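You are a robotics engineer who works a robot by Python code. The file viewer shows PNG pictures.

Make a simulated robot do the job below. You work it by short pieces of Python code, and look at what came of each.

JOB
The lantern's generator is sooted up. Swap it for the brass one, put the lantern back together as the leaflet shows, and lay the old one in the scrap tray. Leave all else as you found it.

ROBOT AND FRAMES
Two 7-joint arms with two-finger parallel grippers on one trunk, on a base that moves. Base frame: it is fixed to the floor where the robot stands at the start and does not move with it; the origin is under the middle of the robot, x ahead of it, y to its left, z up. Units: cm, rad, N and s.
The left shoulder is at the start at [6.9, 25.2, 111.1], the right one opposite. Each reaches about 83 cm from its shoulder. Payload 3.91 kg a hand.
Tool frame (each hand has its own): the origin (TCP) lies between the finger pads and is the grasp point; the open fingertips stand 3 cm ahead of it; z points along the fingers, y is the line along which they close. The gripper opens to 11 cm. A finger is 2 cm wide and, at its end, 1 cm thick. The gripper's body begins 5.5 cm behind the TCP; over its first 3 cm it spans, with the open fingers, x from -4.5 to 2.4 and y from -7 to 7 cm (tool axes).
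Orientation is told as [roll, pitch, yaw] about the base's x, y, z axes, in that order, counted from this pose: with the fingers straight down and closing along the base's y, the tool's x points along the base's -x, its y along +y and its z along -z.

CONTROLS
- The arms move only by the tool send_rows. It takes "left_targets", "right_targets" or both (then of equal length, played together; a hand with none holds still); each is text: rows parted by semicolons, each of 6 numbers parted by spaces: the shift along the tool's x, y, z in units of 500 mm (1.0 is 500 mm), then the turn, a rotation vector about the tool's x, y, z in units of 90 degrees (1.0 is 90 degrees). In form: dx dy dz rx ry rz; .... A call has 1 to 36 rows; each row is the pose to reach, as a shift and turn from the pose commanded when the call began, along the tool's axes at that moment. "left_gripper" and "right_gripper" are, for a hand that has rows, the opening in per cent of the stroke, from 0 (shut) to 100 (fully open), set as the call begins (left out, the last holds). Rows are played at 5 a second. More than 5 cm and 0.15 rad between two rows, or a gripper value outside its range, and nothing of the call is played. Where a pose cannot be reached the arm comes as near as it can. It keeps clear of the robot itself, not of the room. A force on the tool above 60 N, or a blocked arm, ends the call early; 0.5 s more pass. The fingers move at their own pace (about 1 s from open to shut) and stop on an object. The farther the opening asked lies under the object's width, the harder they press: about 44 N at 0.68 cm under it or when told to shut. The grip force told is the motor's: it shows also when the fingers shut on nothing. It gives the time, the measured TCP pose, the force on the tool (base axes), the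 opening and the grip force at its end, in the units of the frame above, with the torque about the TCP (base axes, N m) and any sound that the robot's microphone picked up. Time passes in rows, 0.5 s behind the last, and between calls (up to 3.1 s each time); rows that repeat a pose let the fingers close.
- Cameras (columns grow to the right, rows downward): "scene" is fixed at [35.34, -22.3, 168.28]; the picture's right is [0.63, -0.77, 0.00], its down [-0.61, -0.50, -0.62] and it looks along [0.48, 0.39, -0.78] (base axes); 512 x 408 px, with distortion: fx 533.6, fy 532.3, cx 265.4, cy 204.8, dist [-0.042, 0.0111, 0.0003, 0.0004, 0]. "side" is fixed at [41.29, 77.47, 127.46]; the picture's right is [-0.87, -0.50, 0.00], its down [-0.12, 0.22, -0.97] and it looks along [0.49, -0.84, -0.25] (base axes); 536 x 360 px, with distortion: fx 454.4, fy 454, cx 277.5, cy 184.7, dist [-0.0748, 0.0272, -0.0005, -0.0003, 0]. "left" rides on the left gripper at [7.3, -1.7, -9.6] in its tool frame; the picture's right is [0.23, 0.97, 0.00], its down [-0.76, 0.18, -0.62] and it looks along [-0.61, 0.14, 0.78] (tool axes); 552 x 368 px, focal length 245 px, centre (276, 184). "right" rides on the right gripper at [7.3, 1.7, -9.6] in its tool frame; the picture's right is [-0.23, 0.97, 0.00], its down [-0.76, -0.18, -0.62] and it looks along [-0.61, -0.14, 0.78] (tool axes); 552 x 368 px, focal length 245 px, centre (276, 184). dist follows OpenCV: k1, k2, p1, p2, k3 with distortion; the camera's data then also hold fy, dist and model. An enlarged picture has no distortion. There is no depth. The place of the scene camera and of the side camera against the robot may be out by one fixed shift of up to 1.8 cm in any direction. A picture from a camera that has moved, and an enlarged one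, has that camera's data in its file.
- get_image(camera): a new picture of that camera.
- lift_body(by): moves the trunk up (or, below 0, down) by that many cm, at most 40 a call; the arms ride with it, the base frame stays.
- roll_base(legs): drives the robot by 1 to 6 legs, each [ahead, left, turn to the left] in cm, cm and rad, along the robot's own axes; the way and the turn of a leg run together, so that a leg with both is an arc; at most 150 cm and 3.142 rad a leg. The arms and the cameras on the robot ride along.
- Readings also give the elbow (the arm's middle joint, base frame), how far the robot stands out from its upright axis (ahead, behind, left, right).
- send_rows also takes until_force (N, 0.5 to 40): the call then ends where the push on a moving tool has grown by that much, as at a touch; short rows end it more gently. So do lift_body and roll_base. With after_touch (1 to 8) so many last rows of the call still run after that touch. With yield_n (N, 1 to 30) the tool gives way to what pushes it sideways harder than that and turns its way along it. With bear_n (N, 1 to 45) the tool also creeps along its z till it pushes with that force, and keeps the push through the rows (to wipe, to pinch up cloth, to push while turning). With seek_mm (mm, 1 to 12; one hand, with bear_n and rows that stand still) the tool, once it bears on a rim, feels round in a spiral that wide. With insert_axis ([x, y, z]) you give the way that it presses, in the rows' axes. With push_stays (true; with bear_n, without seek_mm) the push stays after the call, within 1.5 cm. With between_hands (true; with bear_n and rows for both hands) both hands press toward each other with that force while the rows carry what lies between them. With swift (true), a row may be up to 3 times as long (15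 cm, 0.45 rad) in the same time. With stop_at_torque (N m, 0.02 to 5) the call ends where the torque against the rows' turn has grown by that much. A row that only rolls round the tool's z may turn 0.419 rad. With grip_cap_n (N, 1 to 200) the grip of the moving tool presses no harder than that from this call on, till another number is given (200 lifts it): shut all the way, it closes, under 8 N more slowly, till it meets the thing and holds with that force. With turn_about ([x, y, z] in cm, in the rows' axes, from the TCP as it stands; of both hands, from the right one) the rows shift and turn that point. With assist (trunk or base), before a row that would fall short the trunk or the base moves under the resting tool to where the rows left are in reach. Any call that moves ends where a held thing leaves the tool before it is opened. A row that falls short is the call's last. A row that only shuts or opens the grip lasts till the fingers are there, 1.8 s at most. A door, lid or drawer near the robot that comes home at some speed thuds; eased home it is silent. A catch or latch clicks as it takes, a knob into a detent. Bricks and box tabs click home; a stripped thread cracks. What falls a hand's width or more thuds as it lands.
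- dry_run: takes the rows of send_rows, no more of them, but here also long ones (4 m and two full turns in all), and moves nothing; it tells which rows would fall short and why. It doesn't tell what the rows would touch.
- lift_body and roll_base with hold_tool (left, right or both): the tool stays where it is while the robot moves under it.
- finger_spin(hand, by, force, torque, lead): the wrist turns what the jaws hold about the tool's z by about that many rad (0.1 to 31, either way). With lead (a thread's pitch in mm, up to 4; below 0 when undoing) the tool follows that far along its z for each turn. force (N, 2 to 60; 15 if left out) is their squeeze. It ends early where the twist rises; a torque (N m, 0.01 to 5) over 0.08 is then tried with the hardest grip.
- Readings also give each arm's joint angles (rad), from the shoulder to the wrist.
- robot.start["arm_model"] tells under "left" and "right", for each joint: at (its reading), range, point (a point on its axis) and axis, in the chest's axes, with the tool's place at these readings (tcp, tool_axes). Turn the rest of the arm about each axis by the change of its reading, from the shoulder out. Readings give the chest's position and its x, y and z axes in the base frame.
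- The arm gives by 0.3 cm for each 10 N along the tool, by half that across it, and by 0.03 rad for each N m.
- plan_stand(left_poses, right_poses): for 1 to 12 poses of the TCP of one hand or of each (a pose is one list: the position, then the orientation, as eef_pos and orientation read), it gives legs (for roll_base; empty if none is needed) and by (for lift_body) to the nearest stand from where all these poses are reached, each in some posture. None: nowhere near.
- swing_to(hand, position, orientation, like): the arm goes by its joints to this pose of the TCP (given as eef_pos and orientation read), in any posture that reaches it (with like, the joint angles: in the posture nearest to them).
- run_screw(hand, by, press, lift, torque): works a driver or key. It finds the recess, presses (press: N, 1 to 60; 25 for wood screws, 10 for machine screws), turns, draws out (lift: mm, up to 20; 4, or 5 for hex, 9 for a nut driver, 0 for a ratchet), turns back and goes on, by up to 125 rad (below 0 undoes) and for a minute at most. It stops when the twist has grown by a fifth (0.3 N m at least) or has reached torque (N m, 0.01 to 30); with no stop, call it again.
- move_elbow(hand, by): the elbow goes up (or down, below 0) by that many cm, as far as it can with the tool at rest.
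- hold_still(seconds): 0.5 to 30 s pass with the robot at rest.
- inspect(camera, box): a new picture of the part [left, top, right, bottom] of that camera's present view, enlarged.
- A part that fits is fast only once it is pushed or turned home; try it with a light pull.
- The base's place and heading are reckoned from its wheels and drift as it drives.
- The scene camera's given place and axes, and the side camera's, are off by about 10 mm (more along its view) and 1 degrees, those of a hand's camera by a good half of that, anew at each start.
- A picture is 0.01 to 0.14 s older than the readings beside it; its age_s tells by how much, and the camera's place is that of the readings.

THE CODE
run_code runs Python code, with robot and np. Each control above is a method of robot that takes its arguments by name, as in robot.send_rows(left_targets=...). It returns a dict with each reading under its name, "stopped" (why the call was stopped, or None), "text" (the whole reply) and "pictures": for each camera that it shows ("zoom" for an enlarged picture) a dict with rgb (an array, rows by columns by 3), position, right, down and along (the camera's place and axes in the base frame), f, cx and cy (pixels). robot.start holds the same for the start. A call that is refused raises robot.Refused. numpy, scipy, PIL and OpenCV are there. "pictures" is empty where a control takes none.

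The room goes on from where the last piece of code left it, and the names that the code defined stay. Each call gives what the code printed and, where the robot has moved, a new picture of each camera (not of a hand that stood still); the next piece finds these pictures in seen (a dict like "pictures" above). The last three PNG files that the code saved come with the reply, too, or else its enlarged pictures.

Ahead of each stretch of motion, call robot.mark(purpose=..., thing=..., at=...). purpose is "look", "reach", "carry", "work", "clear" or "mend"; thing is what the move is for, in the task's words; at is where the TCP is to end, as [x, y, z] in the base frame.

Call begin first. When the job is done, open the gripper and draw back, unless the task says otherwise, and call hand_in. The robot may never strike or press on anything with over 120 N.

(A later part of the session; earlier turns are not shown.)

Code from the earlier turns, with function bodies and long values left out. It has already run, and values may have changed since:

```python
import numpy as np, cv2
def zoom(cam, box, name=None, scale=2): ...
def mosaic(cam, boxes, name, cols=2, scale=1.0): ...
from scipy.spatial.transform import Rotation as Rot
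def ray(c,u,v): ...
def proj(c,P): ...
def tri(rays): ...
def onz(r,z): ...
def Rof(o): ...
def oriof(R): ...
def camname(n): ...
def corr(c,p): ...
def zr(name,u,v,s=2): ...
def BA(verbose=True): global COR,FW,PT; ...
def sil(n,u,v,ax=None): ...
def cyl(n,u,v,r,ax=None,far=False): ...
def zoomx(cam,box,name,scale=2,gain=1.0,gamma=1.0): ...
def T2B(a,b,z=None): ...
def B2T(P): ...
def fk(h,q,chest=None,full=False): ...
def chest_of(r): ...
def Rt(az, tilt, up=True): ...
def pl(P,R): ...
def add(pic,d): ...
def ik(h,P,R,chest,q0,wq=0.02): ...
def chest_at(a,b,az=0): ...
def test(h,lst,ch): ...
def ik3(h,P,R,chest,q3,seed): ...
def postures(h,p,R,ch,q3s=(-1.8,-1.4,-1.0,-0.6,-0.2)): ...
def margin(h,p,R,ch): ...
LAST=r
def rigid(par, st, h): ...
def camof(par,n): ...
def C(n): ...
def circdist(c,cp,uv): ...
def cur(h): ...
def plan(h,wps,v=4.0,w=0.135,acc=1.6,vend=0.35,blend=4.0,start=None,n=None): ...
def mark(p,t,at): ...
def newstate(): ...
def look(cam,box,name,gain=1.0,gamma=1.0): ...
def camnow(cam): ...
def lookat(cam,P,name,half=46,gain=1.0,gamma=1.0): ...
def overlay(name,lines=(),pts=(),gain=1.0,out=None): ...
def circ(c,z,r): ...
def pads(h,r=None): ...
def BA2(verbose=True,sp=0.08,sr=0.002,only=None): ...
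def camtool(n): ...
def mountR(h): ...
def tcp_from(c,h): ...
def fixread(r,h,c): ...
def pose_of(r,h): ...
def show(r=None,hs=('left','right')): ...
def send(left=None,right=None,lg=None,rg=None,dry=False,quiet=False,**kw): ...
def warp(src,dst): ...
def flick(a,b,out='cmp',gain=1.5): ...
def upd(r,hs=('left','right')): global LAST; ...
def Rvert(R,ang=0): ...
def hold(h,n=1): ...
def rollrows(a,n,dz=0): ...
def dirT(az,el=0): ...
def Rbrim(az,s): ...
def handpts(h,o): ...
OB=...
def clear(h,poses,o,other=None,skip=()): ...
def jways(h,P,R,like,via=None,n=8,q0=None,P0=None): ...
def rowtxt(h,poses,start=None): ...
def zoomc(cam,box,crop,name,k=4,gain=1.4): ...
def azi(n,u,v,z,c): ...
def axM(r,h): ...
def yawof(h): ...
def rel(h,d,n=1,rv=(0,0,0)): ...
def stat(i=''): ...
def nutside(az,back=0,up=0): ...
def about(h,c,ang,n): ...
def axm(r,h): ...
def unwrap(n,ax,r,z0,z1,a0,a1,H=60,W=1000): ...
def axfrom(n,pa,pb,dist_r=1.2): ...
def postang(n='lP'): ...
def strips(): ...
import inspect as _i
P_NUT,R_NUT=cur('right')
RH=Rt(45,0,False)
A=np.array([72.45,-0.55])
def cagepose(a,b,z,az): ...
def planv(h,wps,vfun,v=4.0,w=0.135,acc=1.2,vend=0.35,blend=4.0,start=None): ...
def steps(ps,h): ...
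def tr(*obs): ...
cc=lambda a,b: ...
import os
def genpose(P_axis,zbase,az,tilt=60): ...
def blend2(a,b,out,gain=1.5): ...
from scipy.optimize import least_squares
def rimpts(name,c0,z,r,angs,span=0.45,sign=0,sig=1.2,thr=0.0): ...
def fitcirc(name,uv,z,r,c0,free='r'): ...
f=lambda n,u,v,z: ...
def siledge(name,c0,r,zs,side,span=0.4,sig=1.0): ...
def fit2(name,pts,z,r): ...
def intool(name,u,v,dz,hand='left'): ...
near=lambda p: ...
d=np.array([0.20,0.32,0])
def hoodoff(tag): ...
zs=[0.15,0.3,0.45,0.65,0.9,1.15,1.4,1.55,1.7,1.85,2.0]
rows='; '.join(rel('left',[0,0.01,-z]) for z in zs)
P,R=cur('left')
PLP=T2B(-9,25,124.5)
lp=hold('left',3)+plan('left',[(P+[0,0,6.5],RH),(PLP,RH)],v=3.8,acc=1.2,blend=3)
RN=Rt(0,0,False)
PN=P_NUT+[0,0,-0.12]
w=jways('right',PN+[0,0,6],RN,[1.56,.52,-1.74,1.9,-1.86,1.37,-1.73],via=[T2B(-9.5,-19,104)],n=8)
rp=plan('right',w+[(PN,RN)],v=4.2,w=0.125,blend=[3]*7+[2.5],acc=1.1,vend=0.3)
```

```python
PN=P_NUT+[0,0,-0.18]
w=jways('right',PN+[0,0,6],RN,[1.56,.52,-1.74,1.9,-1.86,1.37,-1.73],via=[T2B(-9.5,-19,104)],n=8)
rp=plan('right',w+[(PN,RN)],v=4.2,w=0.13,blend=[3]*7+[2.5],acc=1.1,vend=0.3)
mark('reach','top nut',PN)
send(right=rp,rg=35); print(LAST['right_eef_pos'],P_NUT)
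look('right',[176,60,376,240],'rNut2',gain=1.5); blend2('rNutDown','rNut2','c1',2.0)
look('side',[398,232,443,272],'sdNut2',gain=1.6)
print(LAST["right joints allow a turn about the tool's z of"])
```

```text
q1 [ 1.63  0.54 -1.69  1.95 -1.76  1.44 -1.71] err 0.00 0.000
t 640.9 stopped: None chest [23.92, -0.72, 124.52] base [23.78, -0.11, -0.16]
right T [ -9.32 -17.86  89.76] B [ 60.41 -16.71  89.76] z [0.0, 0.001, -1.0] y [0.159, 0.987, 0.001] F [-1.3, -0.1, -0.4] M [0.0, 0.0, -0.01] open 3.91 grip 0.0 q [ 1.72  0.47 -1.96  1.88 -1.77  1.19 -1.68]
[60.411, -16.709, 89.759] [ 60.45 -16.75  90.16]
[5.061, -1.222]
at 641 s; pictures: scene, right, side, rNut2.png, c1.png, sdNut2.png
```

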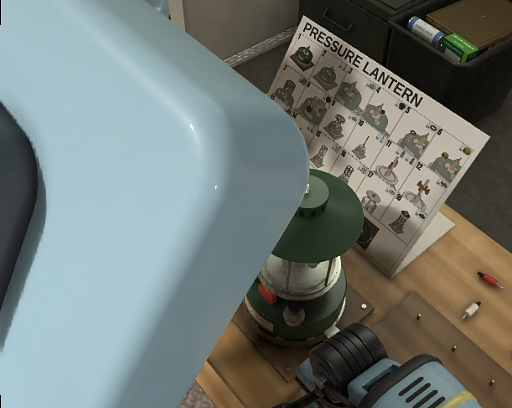

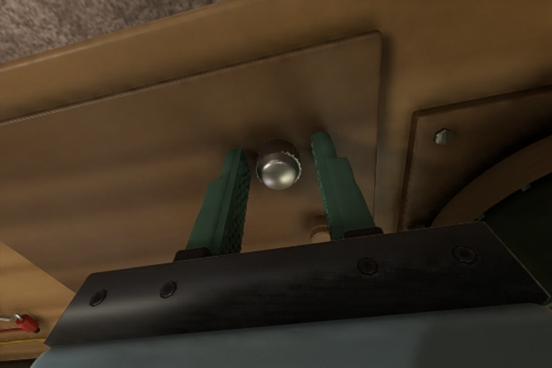

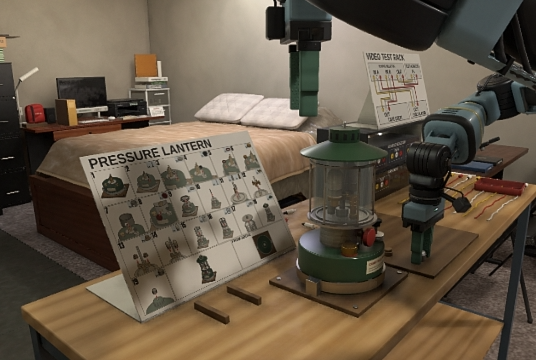

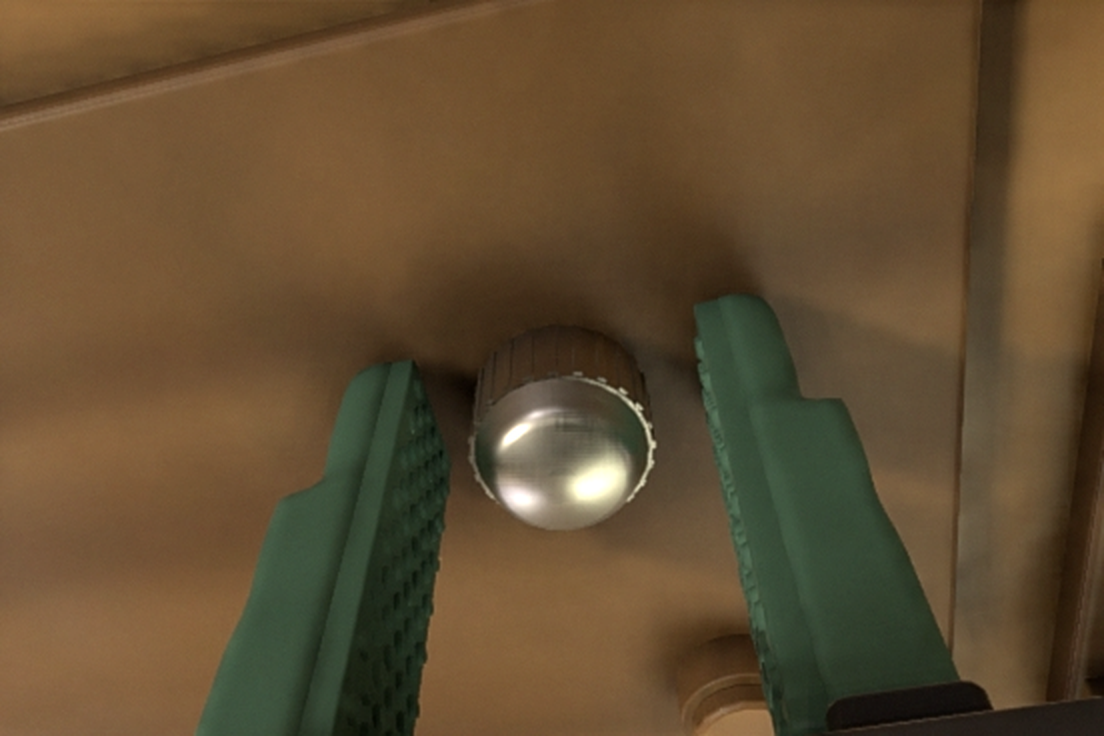

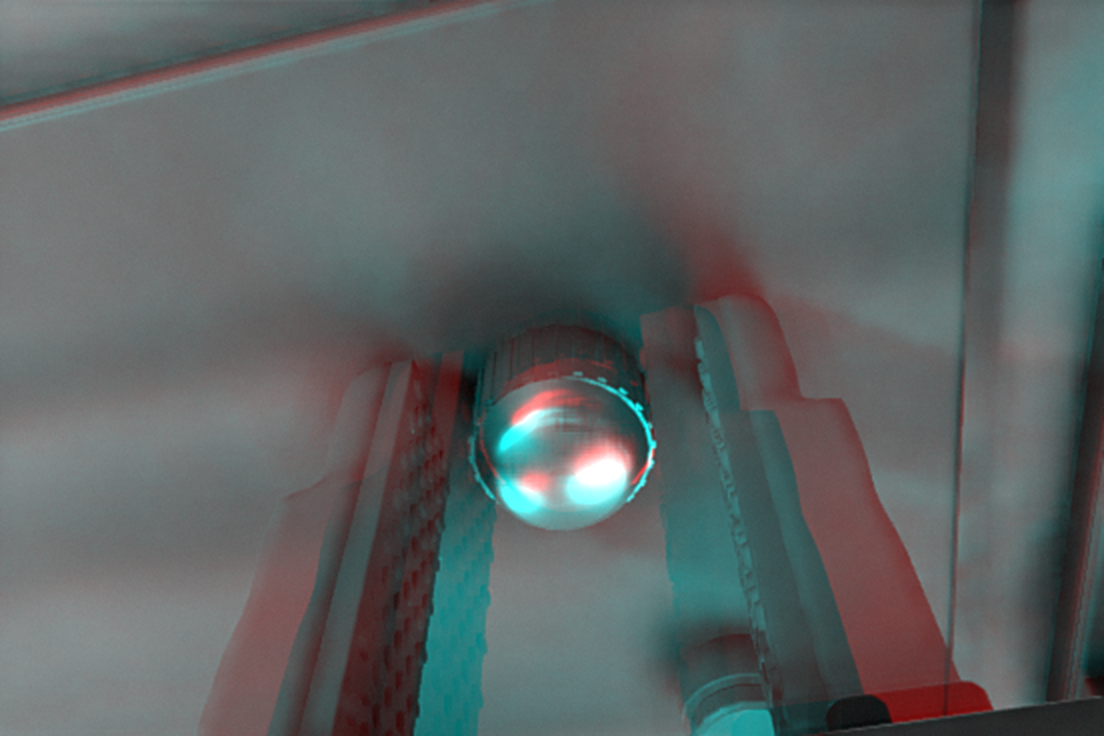

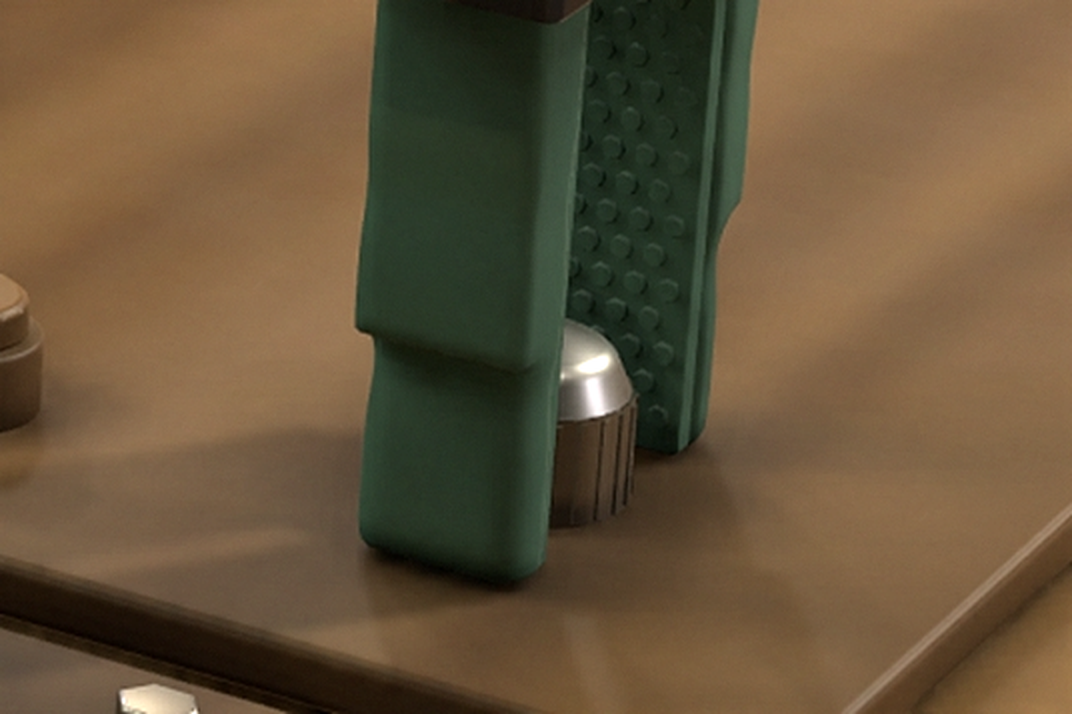

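```python
row='0 %.5f %.5f 0 0 0'%(-0.04/50,-0.08/50)
upd(robot.send_rows(right_targets='; '.join([row]*4),right_gripper=0,grip_cap_n=25)); show(hs=['right'])
look('right',[205,85,355,205],'rNut3',gain=1.8); blend2('rNutG','rNut3','c1',2.0)
OB.pop('nutb',None)
P,R=cur('right'); PA=np.array([72.43,-0.55,121.35])
near=lambda p:np.hypot(*(p[:2]-PA[:2]))<1.5
rp=planv('right',[(P+[0,0,14],RN),(T2B(-8,-15.5,122.5),RN),(PA+[0,0,3.2],RN),(PA,RN)],lambda p:1.3 if near(p) else 9,v=4.0,blend=[5,8,2.4],acc=1.0,vend=0.25)
steps(rp,'right'); clear('right',rp,2.4,[cur('left')])
postures('right',B2T(PA),RN,chest_of(LAST),q3s=(-1.8,-1.4))
r=send(right=rp,dry=True)
```

```text
t 642.4 stopped: None chest [23.92, -0.72, 124.52] base [23.78, -0.11, -0.16]
right T [ -9.18 -17.84  89.86] B [ 60.55 -16.71  89.86] z [-0.0, 0.001, -1.0] y [0.159, 0.987, 0.001] F [-0.4, -1.0, 0.3] M [-0.03, 0.01, -0.01] open 2.39 grip 26.0 q [ 1.72  0.47 -1.96  1.88 -1.77  1.19 -1.68]
['left_mean force: [-0.07, -0.09, 0.44]', 'right_mean force: [-0.36, 0.48, -0.04]']
19 rows [0.7, 1.7, 2.7, 3.7, 3.9, 3.9, 3.9, 3.9, 4.0, 3.9, 3.8, 3.4, 2.9, 2.2, 1.7, 1.3, 1.3, 1.1, 0.5]
{'plate': (5.2, 0), 'tank': (3.2, 0), 'pump': (4.7, 0), 'post': (1.3, 18), 'peg': (4.7, 0), 'cage': (5.5, 5), 'shield': (5.4, 5), 'boss': (5.5, 18), 'hood': (3.4, 5), 'crown': (2.0, 18), 'table': (0.9, 0)}
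    [ 2.26 -0.13 -1.8   1.01 -1.03  1.59 -2.05] True [ 2.11 -1.59  1.09] True e0.00 [-17. -26. 138.]
    [ 2.03 -0.12 -1.4   1.01  1.71 -1.82  1.17] True [-1.44  1.82 -1.97] True e0.00 [-14. -26. 132.]
dry 19 every row is in reach
at 642 s; pictures: scene, right, side, rNut3.png, c1.png
```

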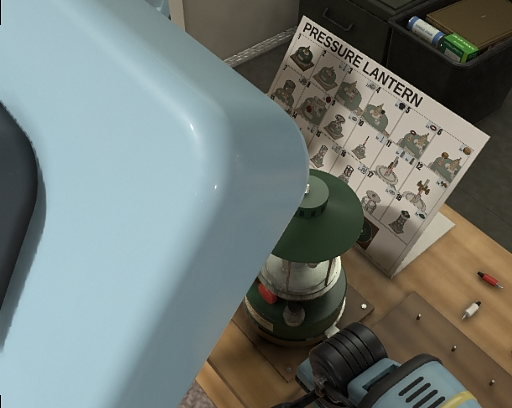

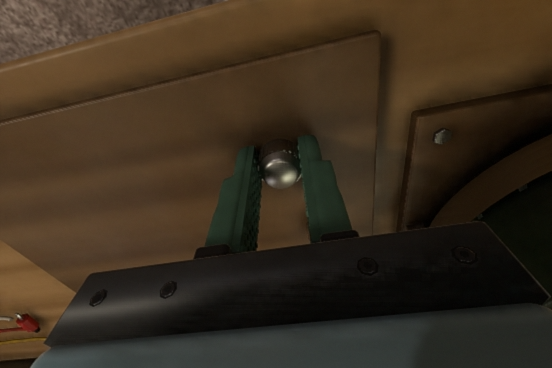

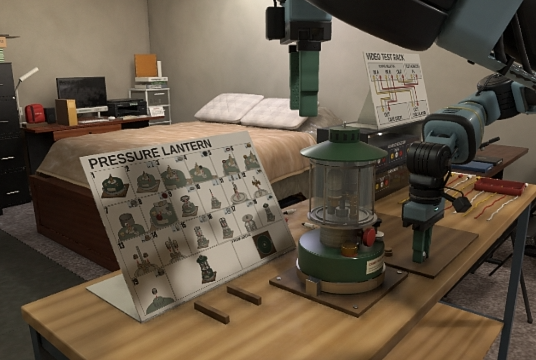

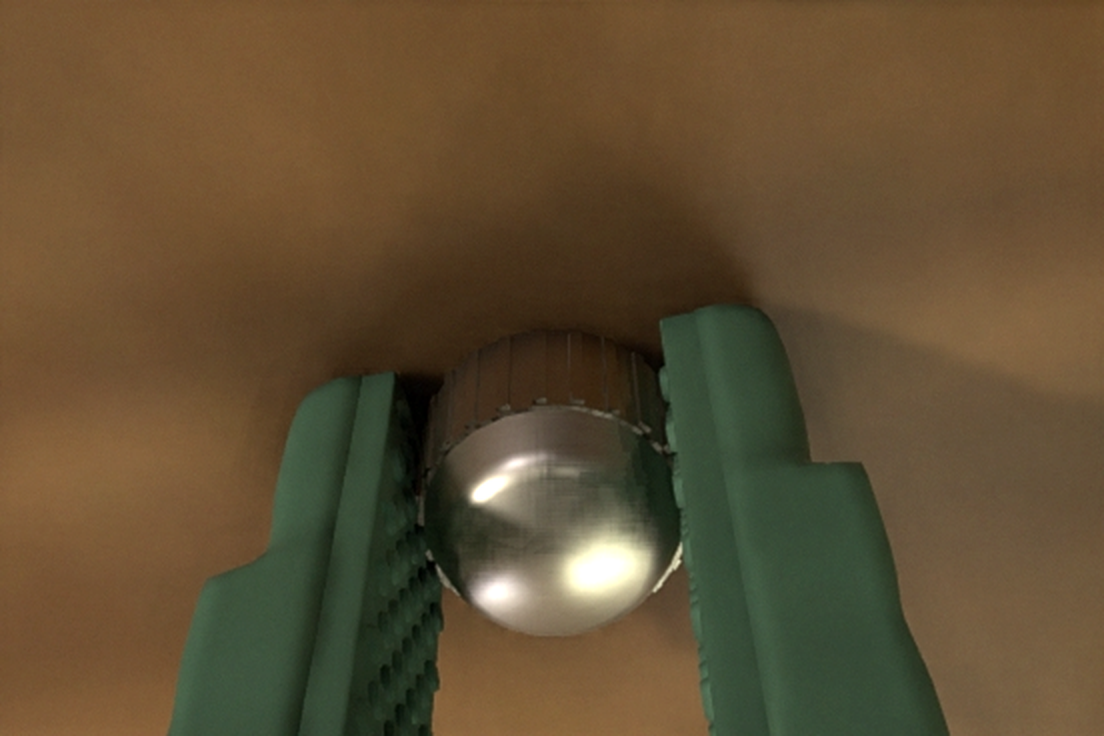

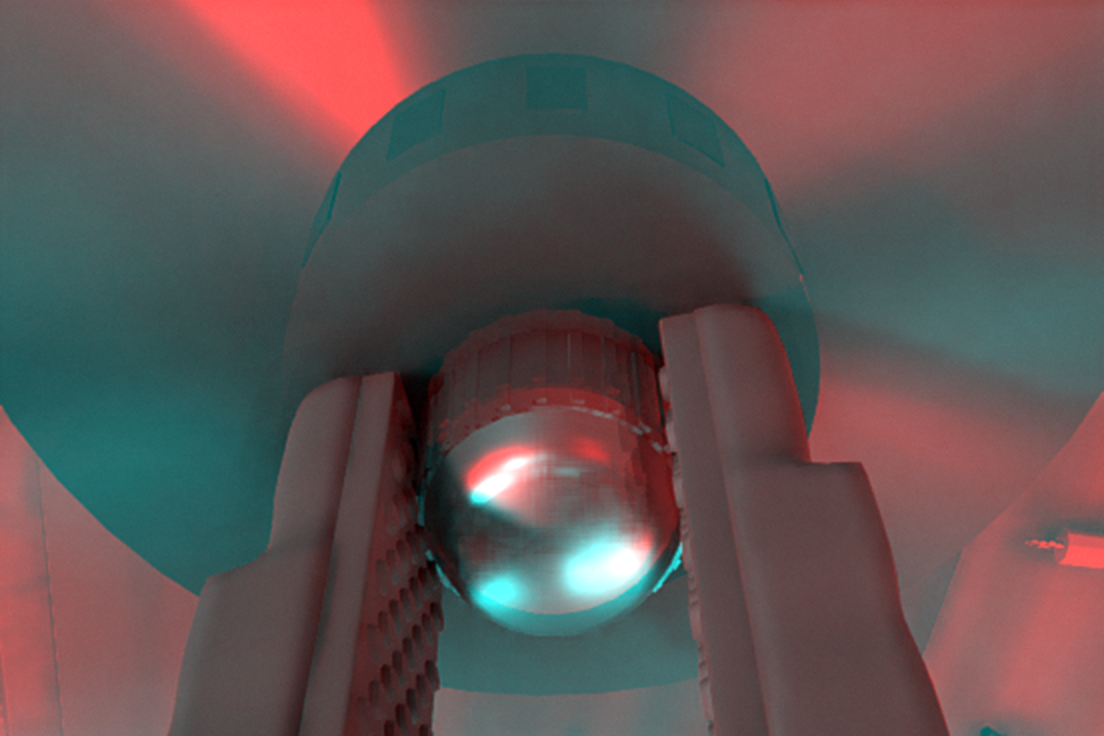

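```python
mark('carry','top nut',PA-[0,0,1.3])
send(right=rp); print(LAST['right_eef_pos'],LAST['right_orientation'])
look('right',[205,85,355,205],'rNut4',gain=1.8)
look('side',[322,105,368,135],'sdNut4',gain=1.6)
look('left',[200,0,400,133],'lNut4',gain=1.6)
lookat('scene',np.r_[A,118],'scNut4',half=43,gain=1.5)
os.utime('rNut4.png'); os.utime('sdNut4.png')
```

```text
t 646.6 stopped: None chest [23.61, -0.57, 124.68] base [23.78, -0.11, -0.16]
right T [ -0.02   0.06 121.51] B [ 72.45  -0.5  121.51] z [0.001, 0.001, -1.0] y [0.16, 0.987, 0.001] F [0.6, -0.3, -0.9] M [0.0, 0.01, 0.04] open 2.39 grip 26.4 q [ 2.13 -0.12 -1.6   1.   -1.24  1.7  -2.01]
[72.449, -0.503, 121.512] [0.002, 0.0, -0.158]
at 647 s; pictures: scene, right, side, rNut4.png, scNut4.png, sdNut4.png
```

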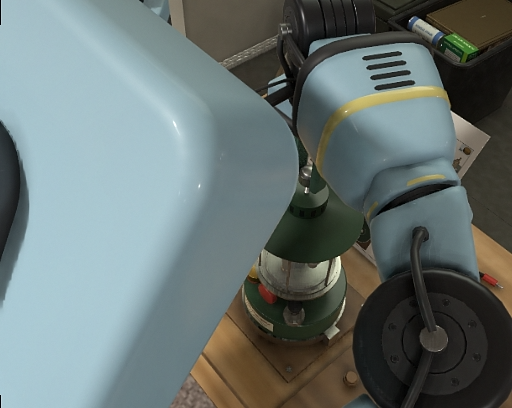

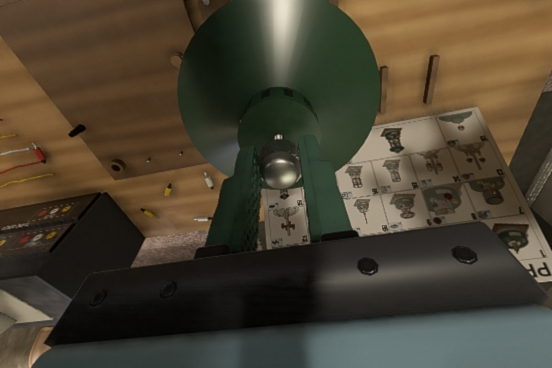

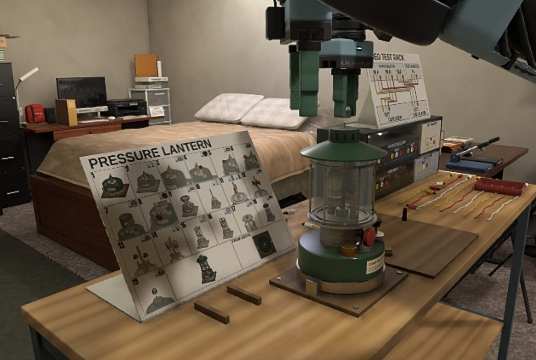

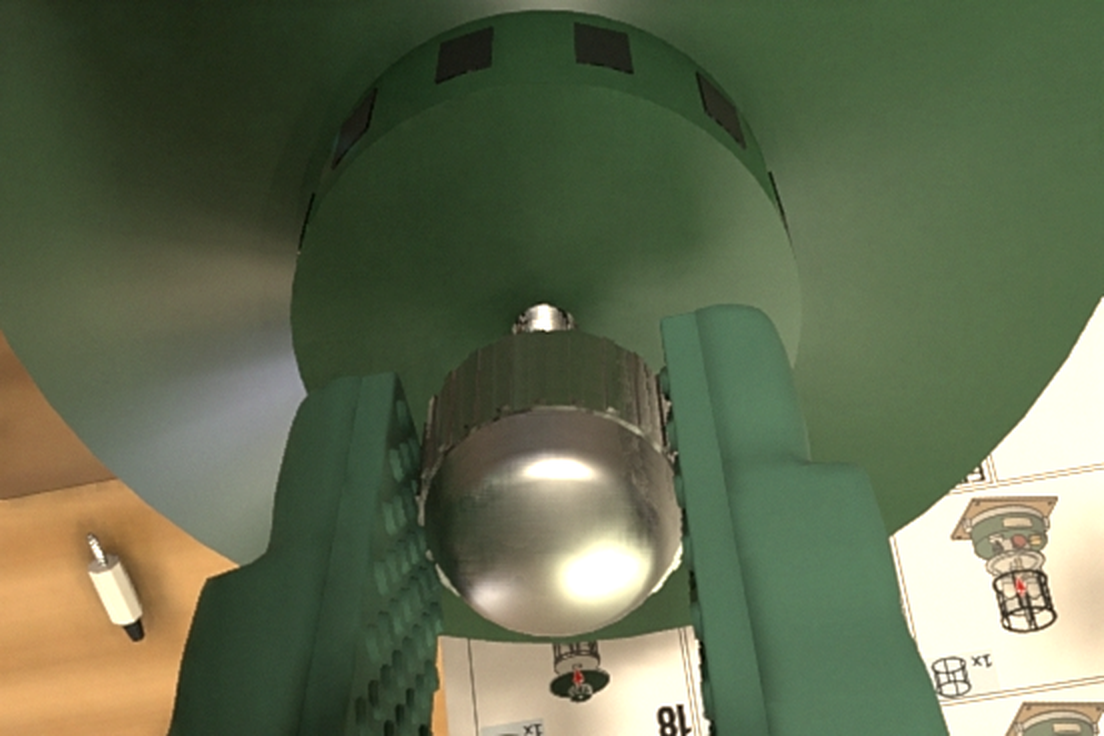

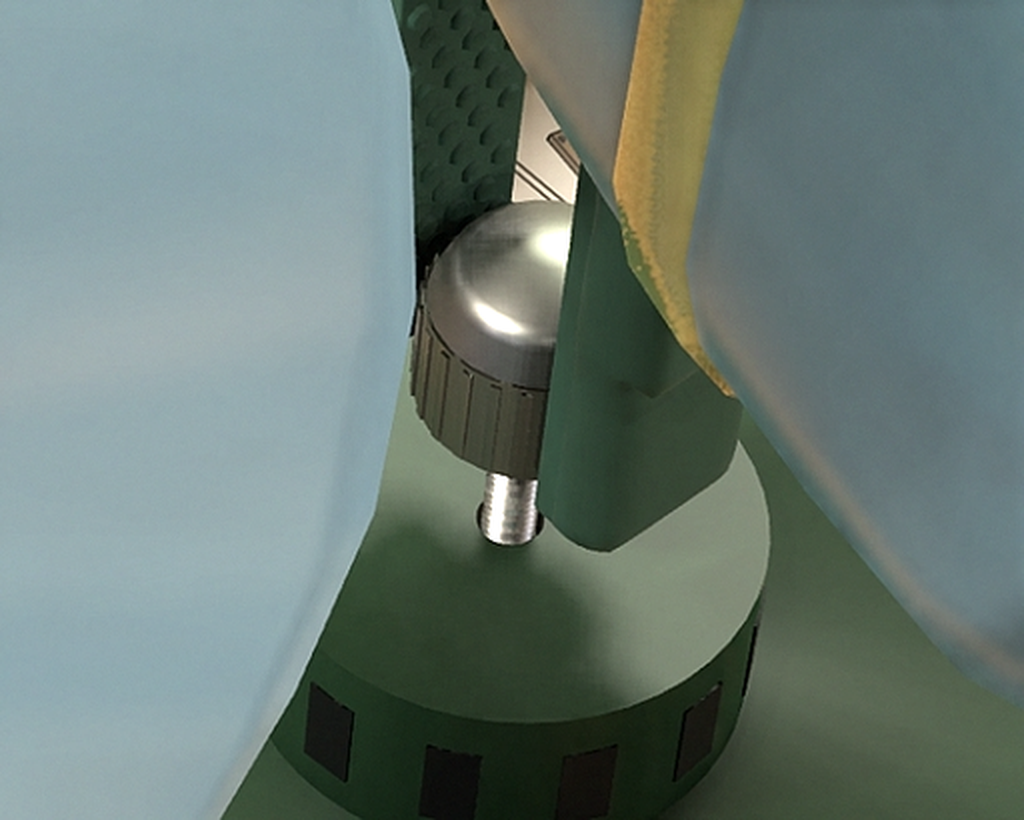

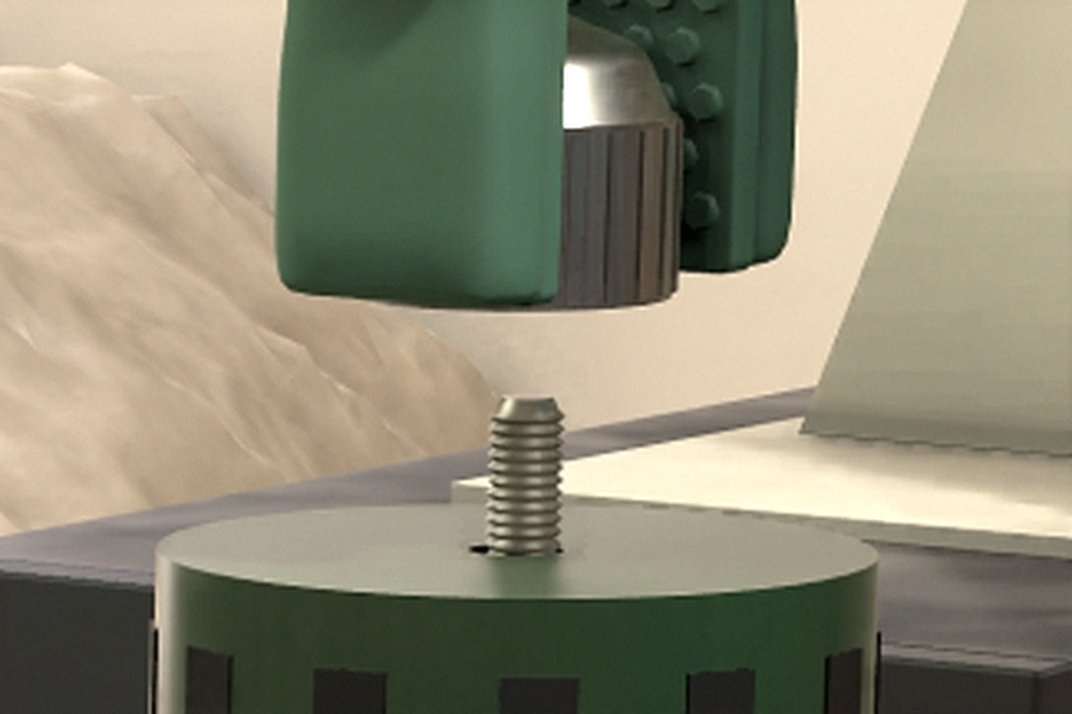

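```python
print('start nut edges',[siledge('sdN1',A,1.2,[116.7,117.1],s,span=0.3)[0] for s in(-1,1)])
print('now right edge',siledge('sdNut4',A,1.2,[118.7,119.0],1,span=0.3)[0],'post',sil('sdNut4',527.5,420,A),sil('sdNut4',524,535,A),'nut bottom',sil('sdNut4',678,292,A),'knurl top',sil('sdNut4',683,118,A))
zk=sil('sdNut4',683,118,A)[1]; zb=sil('sdNut4',678,292,A)[1]
P,R=cur('right')
pts=[(424,545),(436,578),(457,601),(657,591),(674,566),(682,548),(670,452),(640,428),(600,411),(560,405),(520,407),(480,420),(445,448)]
def res(p): return np.array([np.hypot(*(onz(zr('rNut4',u,v),zk)[:2]-p[:2]))-p[2] for u,v in pts])
s=least_squares(res,[*A,1.2]); print('nut centre',s.x,np.round(res(s.x),2))
uv=rimpts('rNut4',A,116.28,2.8,list(range(80,285,4)),span=0.3,sign=0,thr=0.3); x,e=fitcirc('rNut4',uv,116.28,2.8,A,'r'); print('crown',len(uv),x,e)
pb=onz(zr('rNut4',543.5,304),116.28); print('post front foot',pb,'-> axis',pb[:2]+0.3*(pb[:2]-C('rNut4')['position'][:2])/np.linalg.norm(pb[:2]-C('rNut4')['position'][:2]))
print('TCP',P)
overlay('scNut4',[circ(A,zk,1.21),circ(A,zb,1.21),circ(A,116.28,0.3),circ(A,116.28,2.79)],gain=1.5,out='o1')
```

```text
start nut edges [[0.1, -0.04], [0.06, 0.06]]
now right edge [-0.1, -0.1] post [ -0.02 117.3 ] [ -0.02 116.4 ] nut bottom [  1.1  118.31] knurl top [  1.09 119.65]
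nut centre [72.75 -0.58  1.29] [-0.04  0.01  0.03  0.01 -0.02 -0.02  0.03  0.01 -0.01 -0.01  0.    0.01 -0.  ]
crown 47 [72.41 -0.52  2.8 ] 0.0380396262738798
post front foot [ 72.21  -0.44 116.28] -> axis [72.49 -0.55]
TCP [ 72.45  -0.5  121.51]
at 647 s; pictures: o1.png
```

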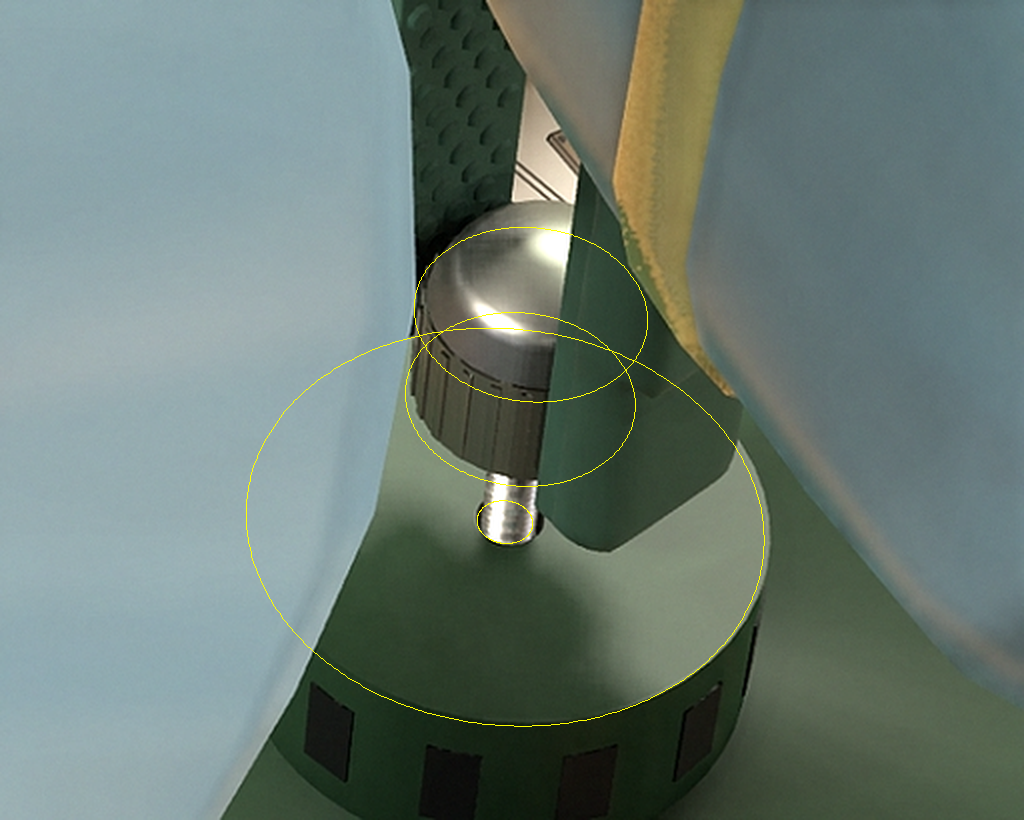

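```python
d=np.array([-0.16,-0.02,0])
zs=[0.15,0.35,0.55,0.72,0.88,1.05,1.2,1.35,1.5,1.62,1.74,1.86,1.98]
rows='; '.join(rel('right',d*min(1,k/2)+[0,0,-z]) for k,z in enumerate(zs,1))
mark('work','top nut',PA-[0,0,1.7])
upd(robot.send_rows(right_targets=rows,until_force=3.0)); show(hs=['right']); print(LAST['right_eef_pos'])
look('right',[205,85,355,205],'rNut5',gain=1.8)
look('side',[322,105,368,135],'sdNut5',gain=1.6)
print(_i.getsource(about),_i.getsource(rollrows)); print(LAST["right joints allow a turn about the tool's z of"])
print('right edge',siledge('sdNut5',A,1.2,[117.2,117.6],1,span=0.3)[0])
```

```text
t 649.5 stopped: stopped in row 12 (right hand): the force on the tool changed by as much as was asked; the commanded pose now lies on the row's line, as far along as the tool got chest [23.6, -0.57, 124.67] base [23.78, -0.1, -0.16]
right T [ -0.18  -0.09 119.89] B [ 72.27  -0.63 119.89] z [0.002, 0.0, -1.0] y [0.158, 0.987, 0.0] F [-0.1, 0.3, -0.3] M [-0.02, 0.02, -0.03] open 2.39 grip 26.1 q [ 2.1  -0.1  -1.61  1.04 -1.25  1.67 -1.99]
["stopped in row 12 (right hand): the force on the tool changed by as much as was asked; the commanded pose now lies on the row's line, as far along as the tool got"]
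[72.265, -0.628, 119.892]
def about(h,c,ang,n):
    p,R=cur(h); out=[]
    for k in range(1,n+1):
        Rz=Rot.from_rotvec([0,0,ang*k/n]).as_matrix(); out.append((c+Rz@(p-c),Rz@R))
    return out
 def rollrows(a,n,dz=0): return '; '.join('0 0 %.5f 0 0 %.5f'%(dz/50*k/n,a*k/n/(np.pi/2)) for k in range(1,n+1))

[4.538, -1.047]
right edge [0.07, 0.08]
at 649 s; pictures: scene, right, side, rNut5.png, sdNut5.png
```

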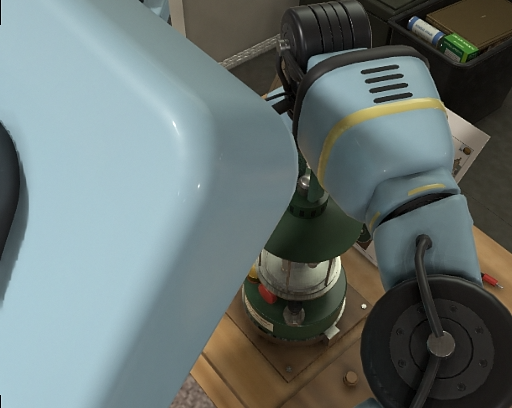

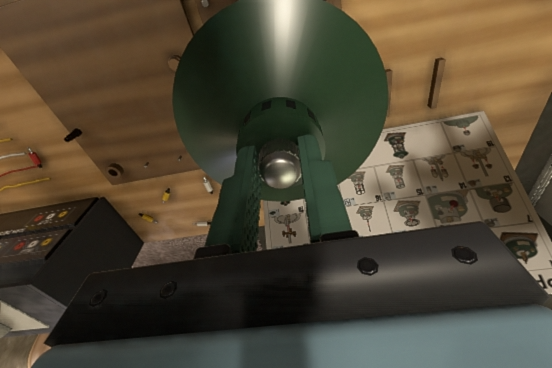

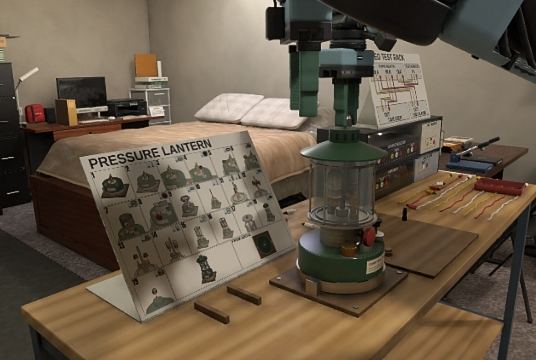

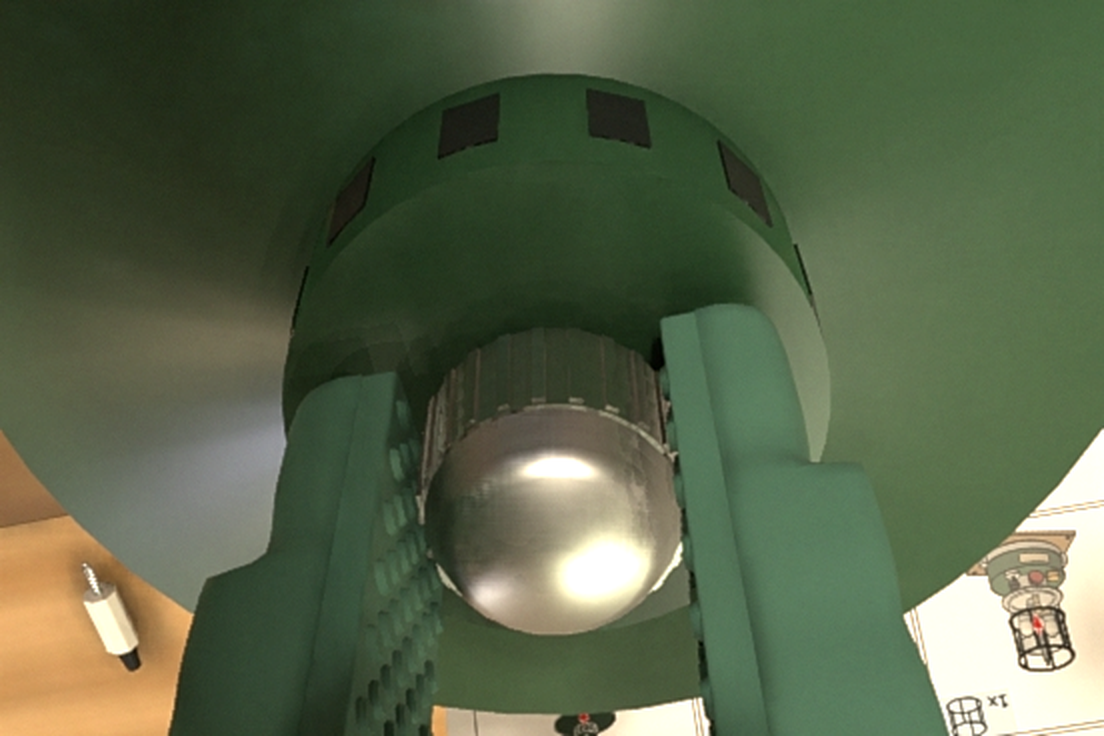

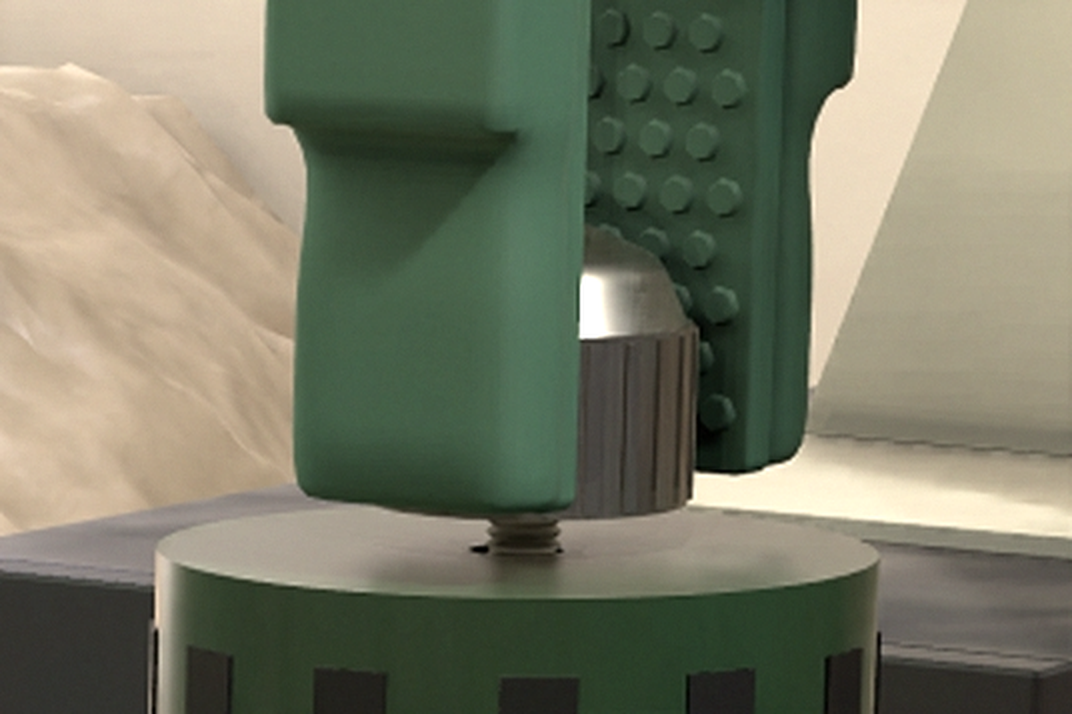

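```python
P,R=cur('right'); ecc=np.array([-0.19,0,0])
def turnrows(ang,n,pre=0.0,ecc=np.zeros(3),pitch=0.1):
    out=[]
    for k in range(1,n+1):
        a=ang*k/n; Rz=Rot.from_rotvec([0,0,a]).as_matrix()
        sh=ecc-Rz@ecc+[0,0,pre*min(1,k/2)+pitch*a/(2*np.pi)]
        out.append(' '.join('%.5f'%x for x in np.r_[sh/50,0,0,a/(np.pi/2)]))
    return '; '.join(out)
upd(robot.send_rows(right_targets=turnrows(3.1,22,pre=0.1,ecc=ecc),stop_at_torque=0.2)); show(hs=['right']); print(LAST['right_eef_pos'])
look('right',[205,85,355,205],'rNut6',gain=1.8)
look('side',[322,105,368,135],'sdNut6',gain=1.6); blend2('sdNut5','sdNut6','c1',1.5)
print(LAST["right joints allow a turn about the tool's z of"])
```

```text
t 654.2 stopped: None chest [23.61, -0.57, 124.67] base [23.78, -0.1, -0.16]
right T [ -0.01  -0.01 119.82] B [ 72.45  -0.58 119.82] z [0.004, -0.001, -1.0] y [-0.115, -0.993, 0.001] F [0.0, -0.9, 0.2] M [0.08, -0.01, 0.02] open 2.28 grip 22.1 q [ 2.27 -0.14 -1.91  1.02 -0.95  1.51  1.01]
[72.448, -0.579, 119.822]
[1.571, -4.014]
at 654 s; pictures: scene, right, side, rNut6.png, sdNut6.png, c1.png
```

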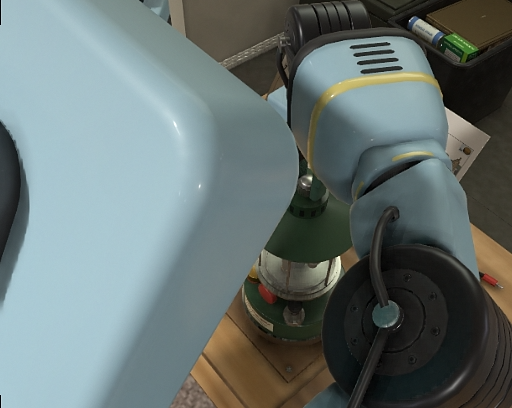

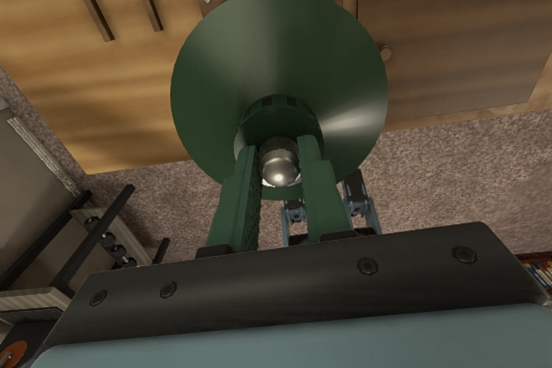

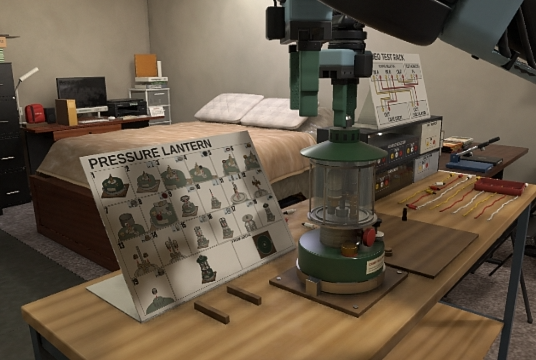

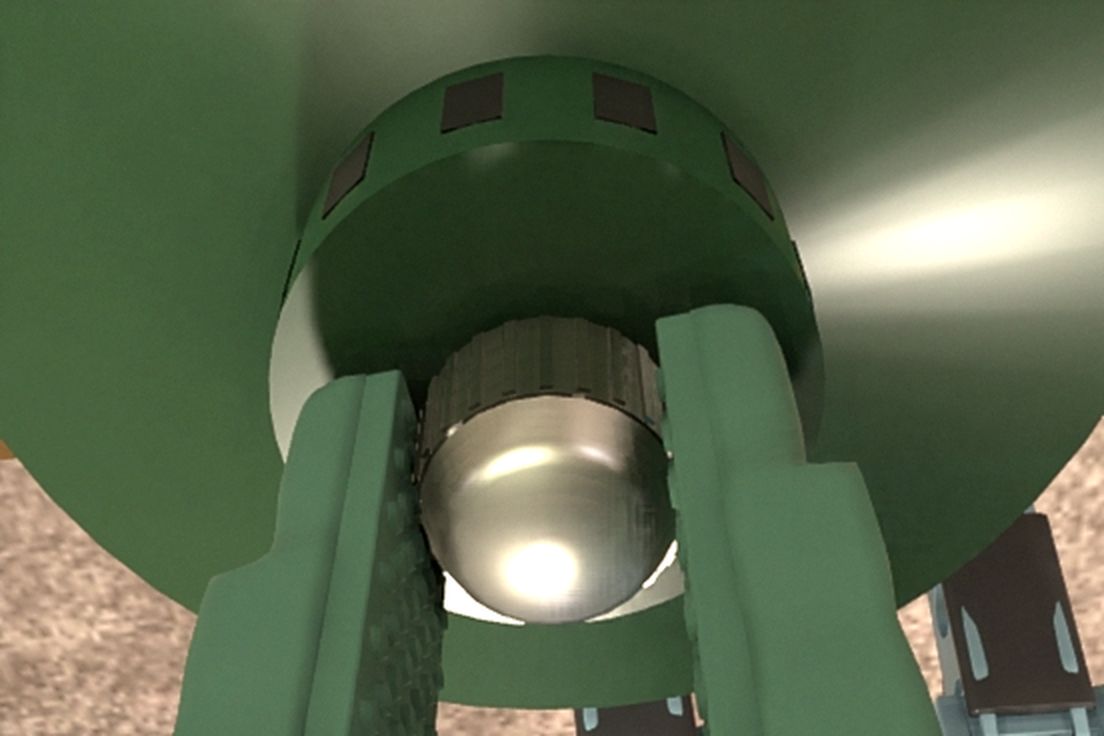

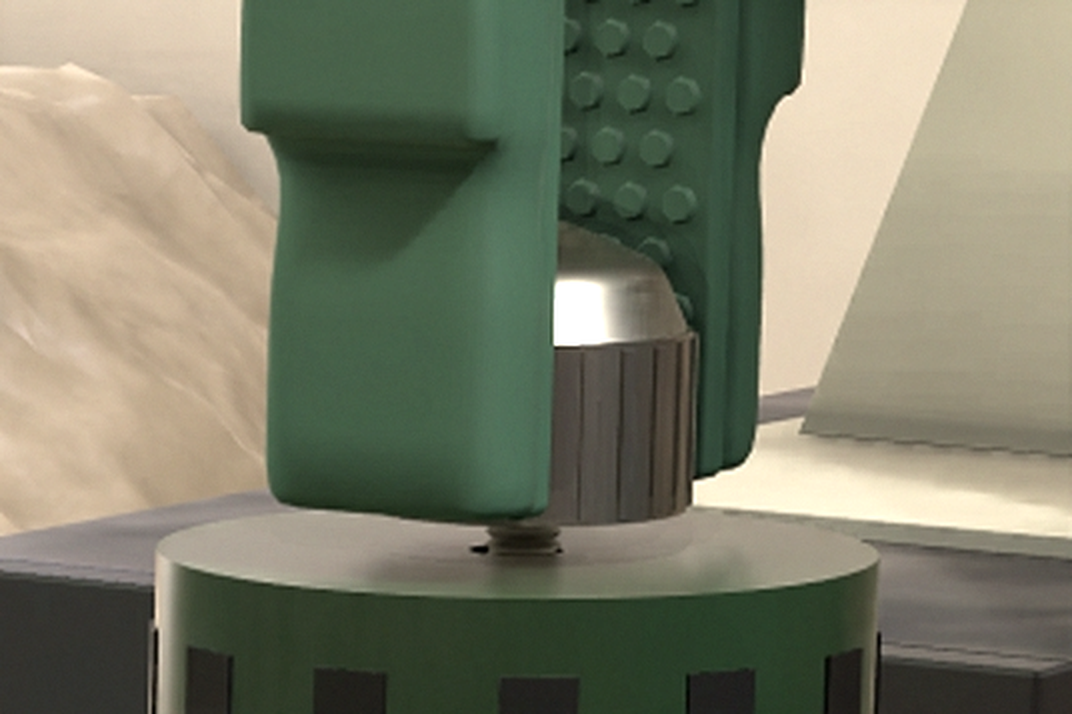

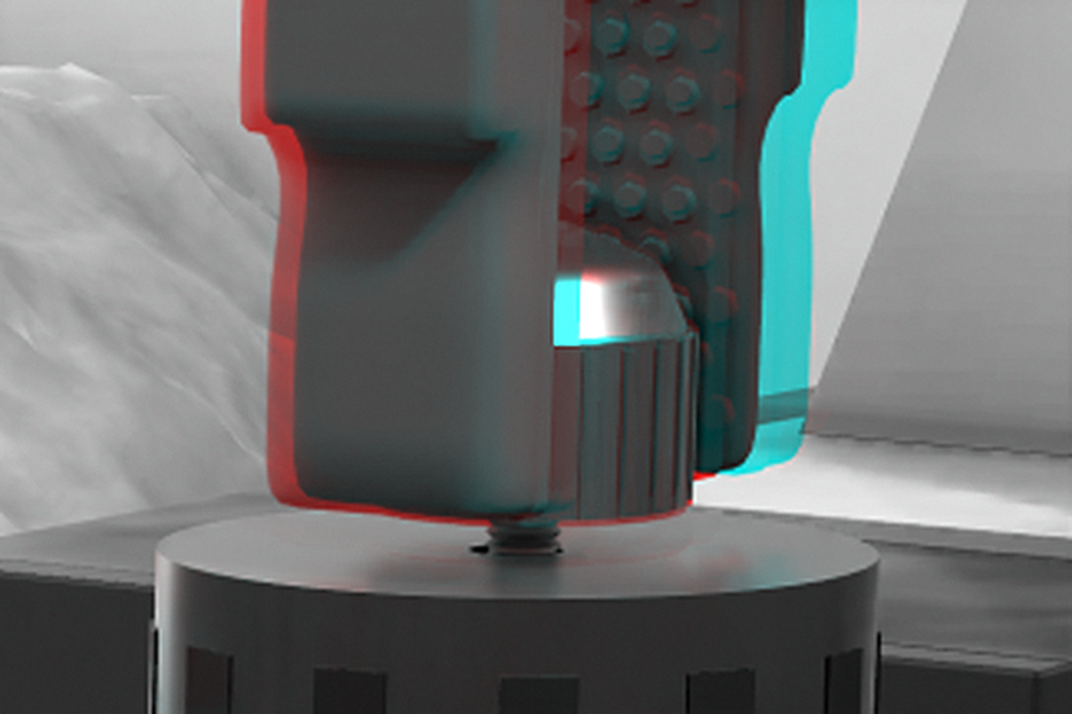

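```python
def backrows(ang,n,sh=(0,0,0),lead=2):
    s=np.array(sh,float)/50
    return '; '.join(' '.join('%.5f'%x for x in np.r_[s,0,0,(ang*max(0,k-lead)/n)/(np.pi/2)]) for k in range(1,n+lead+1))
def fwdrows(ang,n,lead=3,pitch=0.1):
    return '; '.join('0 0 %.5f 0 0 %.5f'%(pitch*(ang*max(0,k-lead)/n)/(2*np.pi)/50,(ang*max(0,k-lead)/n)/(np.pi/2)) for k in range(1,n+lead+1))
def allow(): return LAST["right joints allow a turn about the tool's z of"]
mark('work','top nut',[72.43,-0.54,119.6])
b=allow()[1]+0.15
upd(robot.send_rows(right_targets=backrows(b,int(np.ceil(-b/0.39)),sh=(-0.11,0,-0.2)),right_gripper=30)); show(hs=['right']); print(allow())
look('side',[322,105,368,135],'sdNut7',gain=1.6)
look('right',[205,85,355,205],'rNut7',gain=1.8)
overlay('rNut7',pads('right')+[circ(cur('right')[0][:2],117.98,1.28)],gain=1.8,out='o1')
```

```text
t 657.0 stopped: None chest [23.38, -0.6, 124.83] base [23.79, -0.11, -0.16]
right T [  0.04   0.04 120.1 ] B [ 72.51  -0.53 120.1 ] z [-0.003, -0.002, -1.0] y [-0.569, 0.822, 0.0] F [-0.3, -0.6, -0.2] M [0.02, -0.01, -0.01] open 3.32 grip 0.0 q [ 2.06 -0.11 -1.55  1.01 -1.32  1.72 -2.76]
[5.411, -0.175]
at 657 s; pictures: scene, right, side, sdNut7.png, rNut7.png, o1.png
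```

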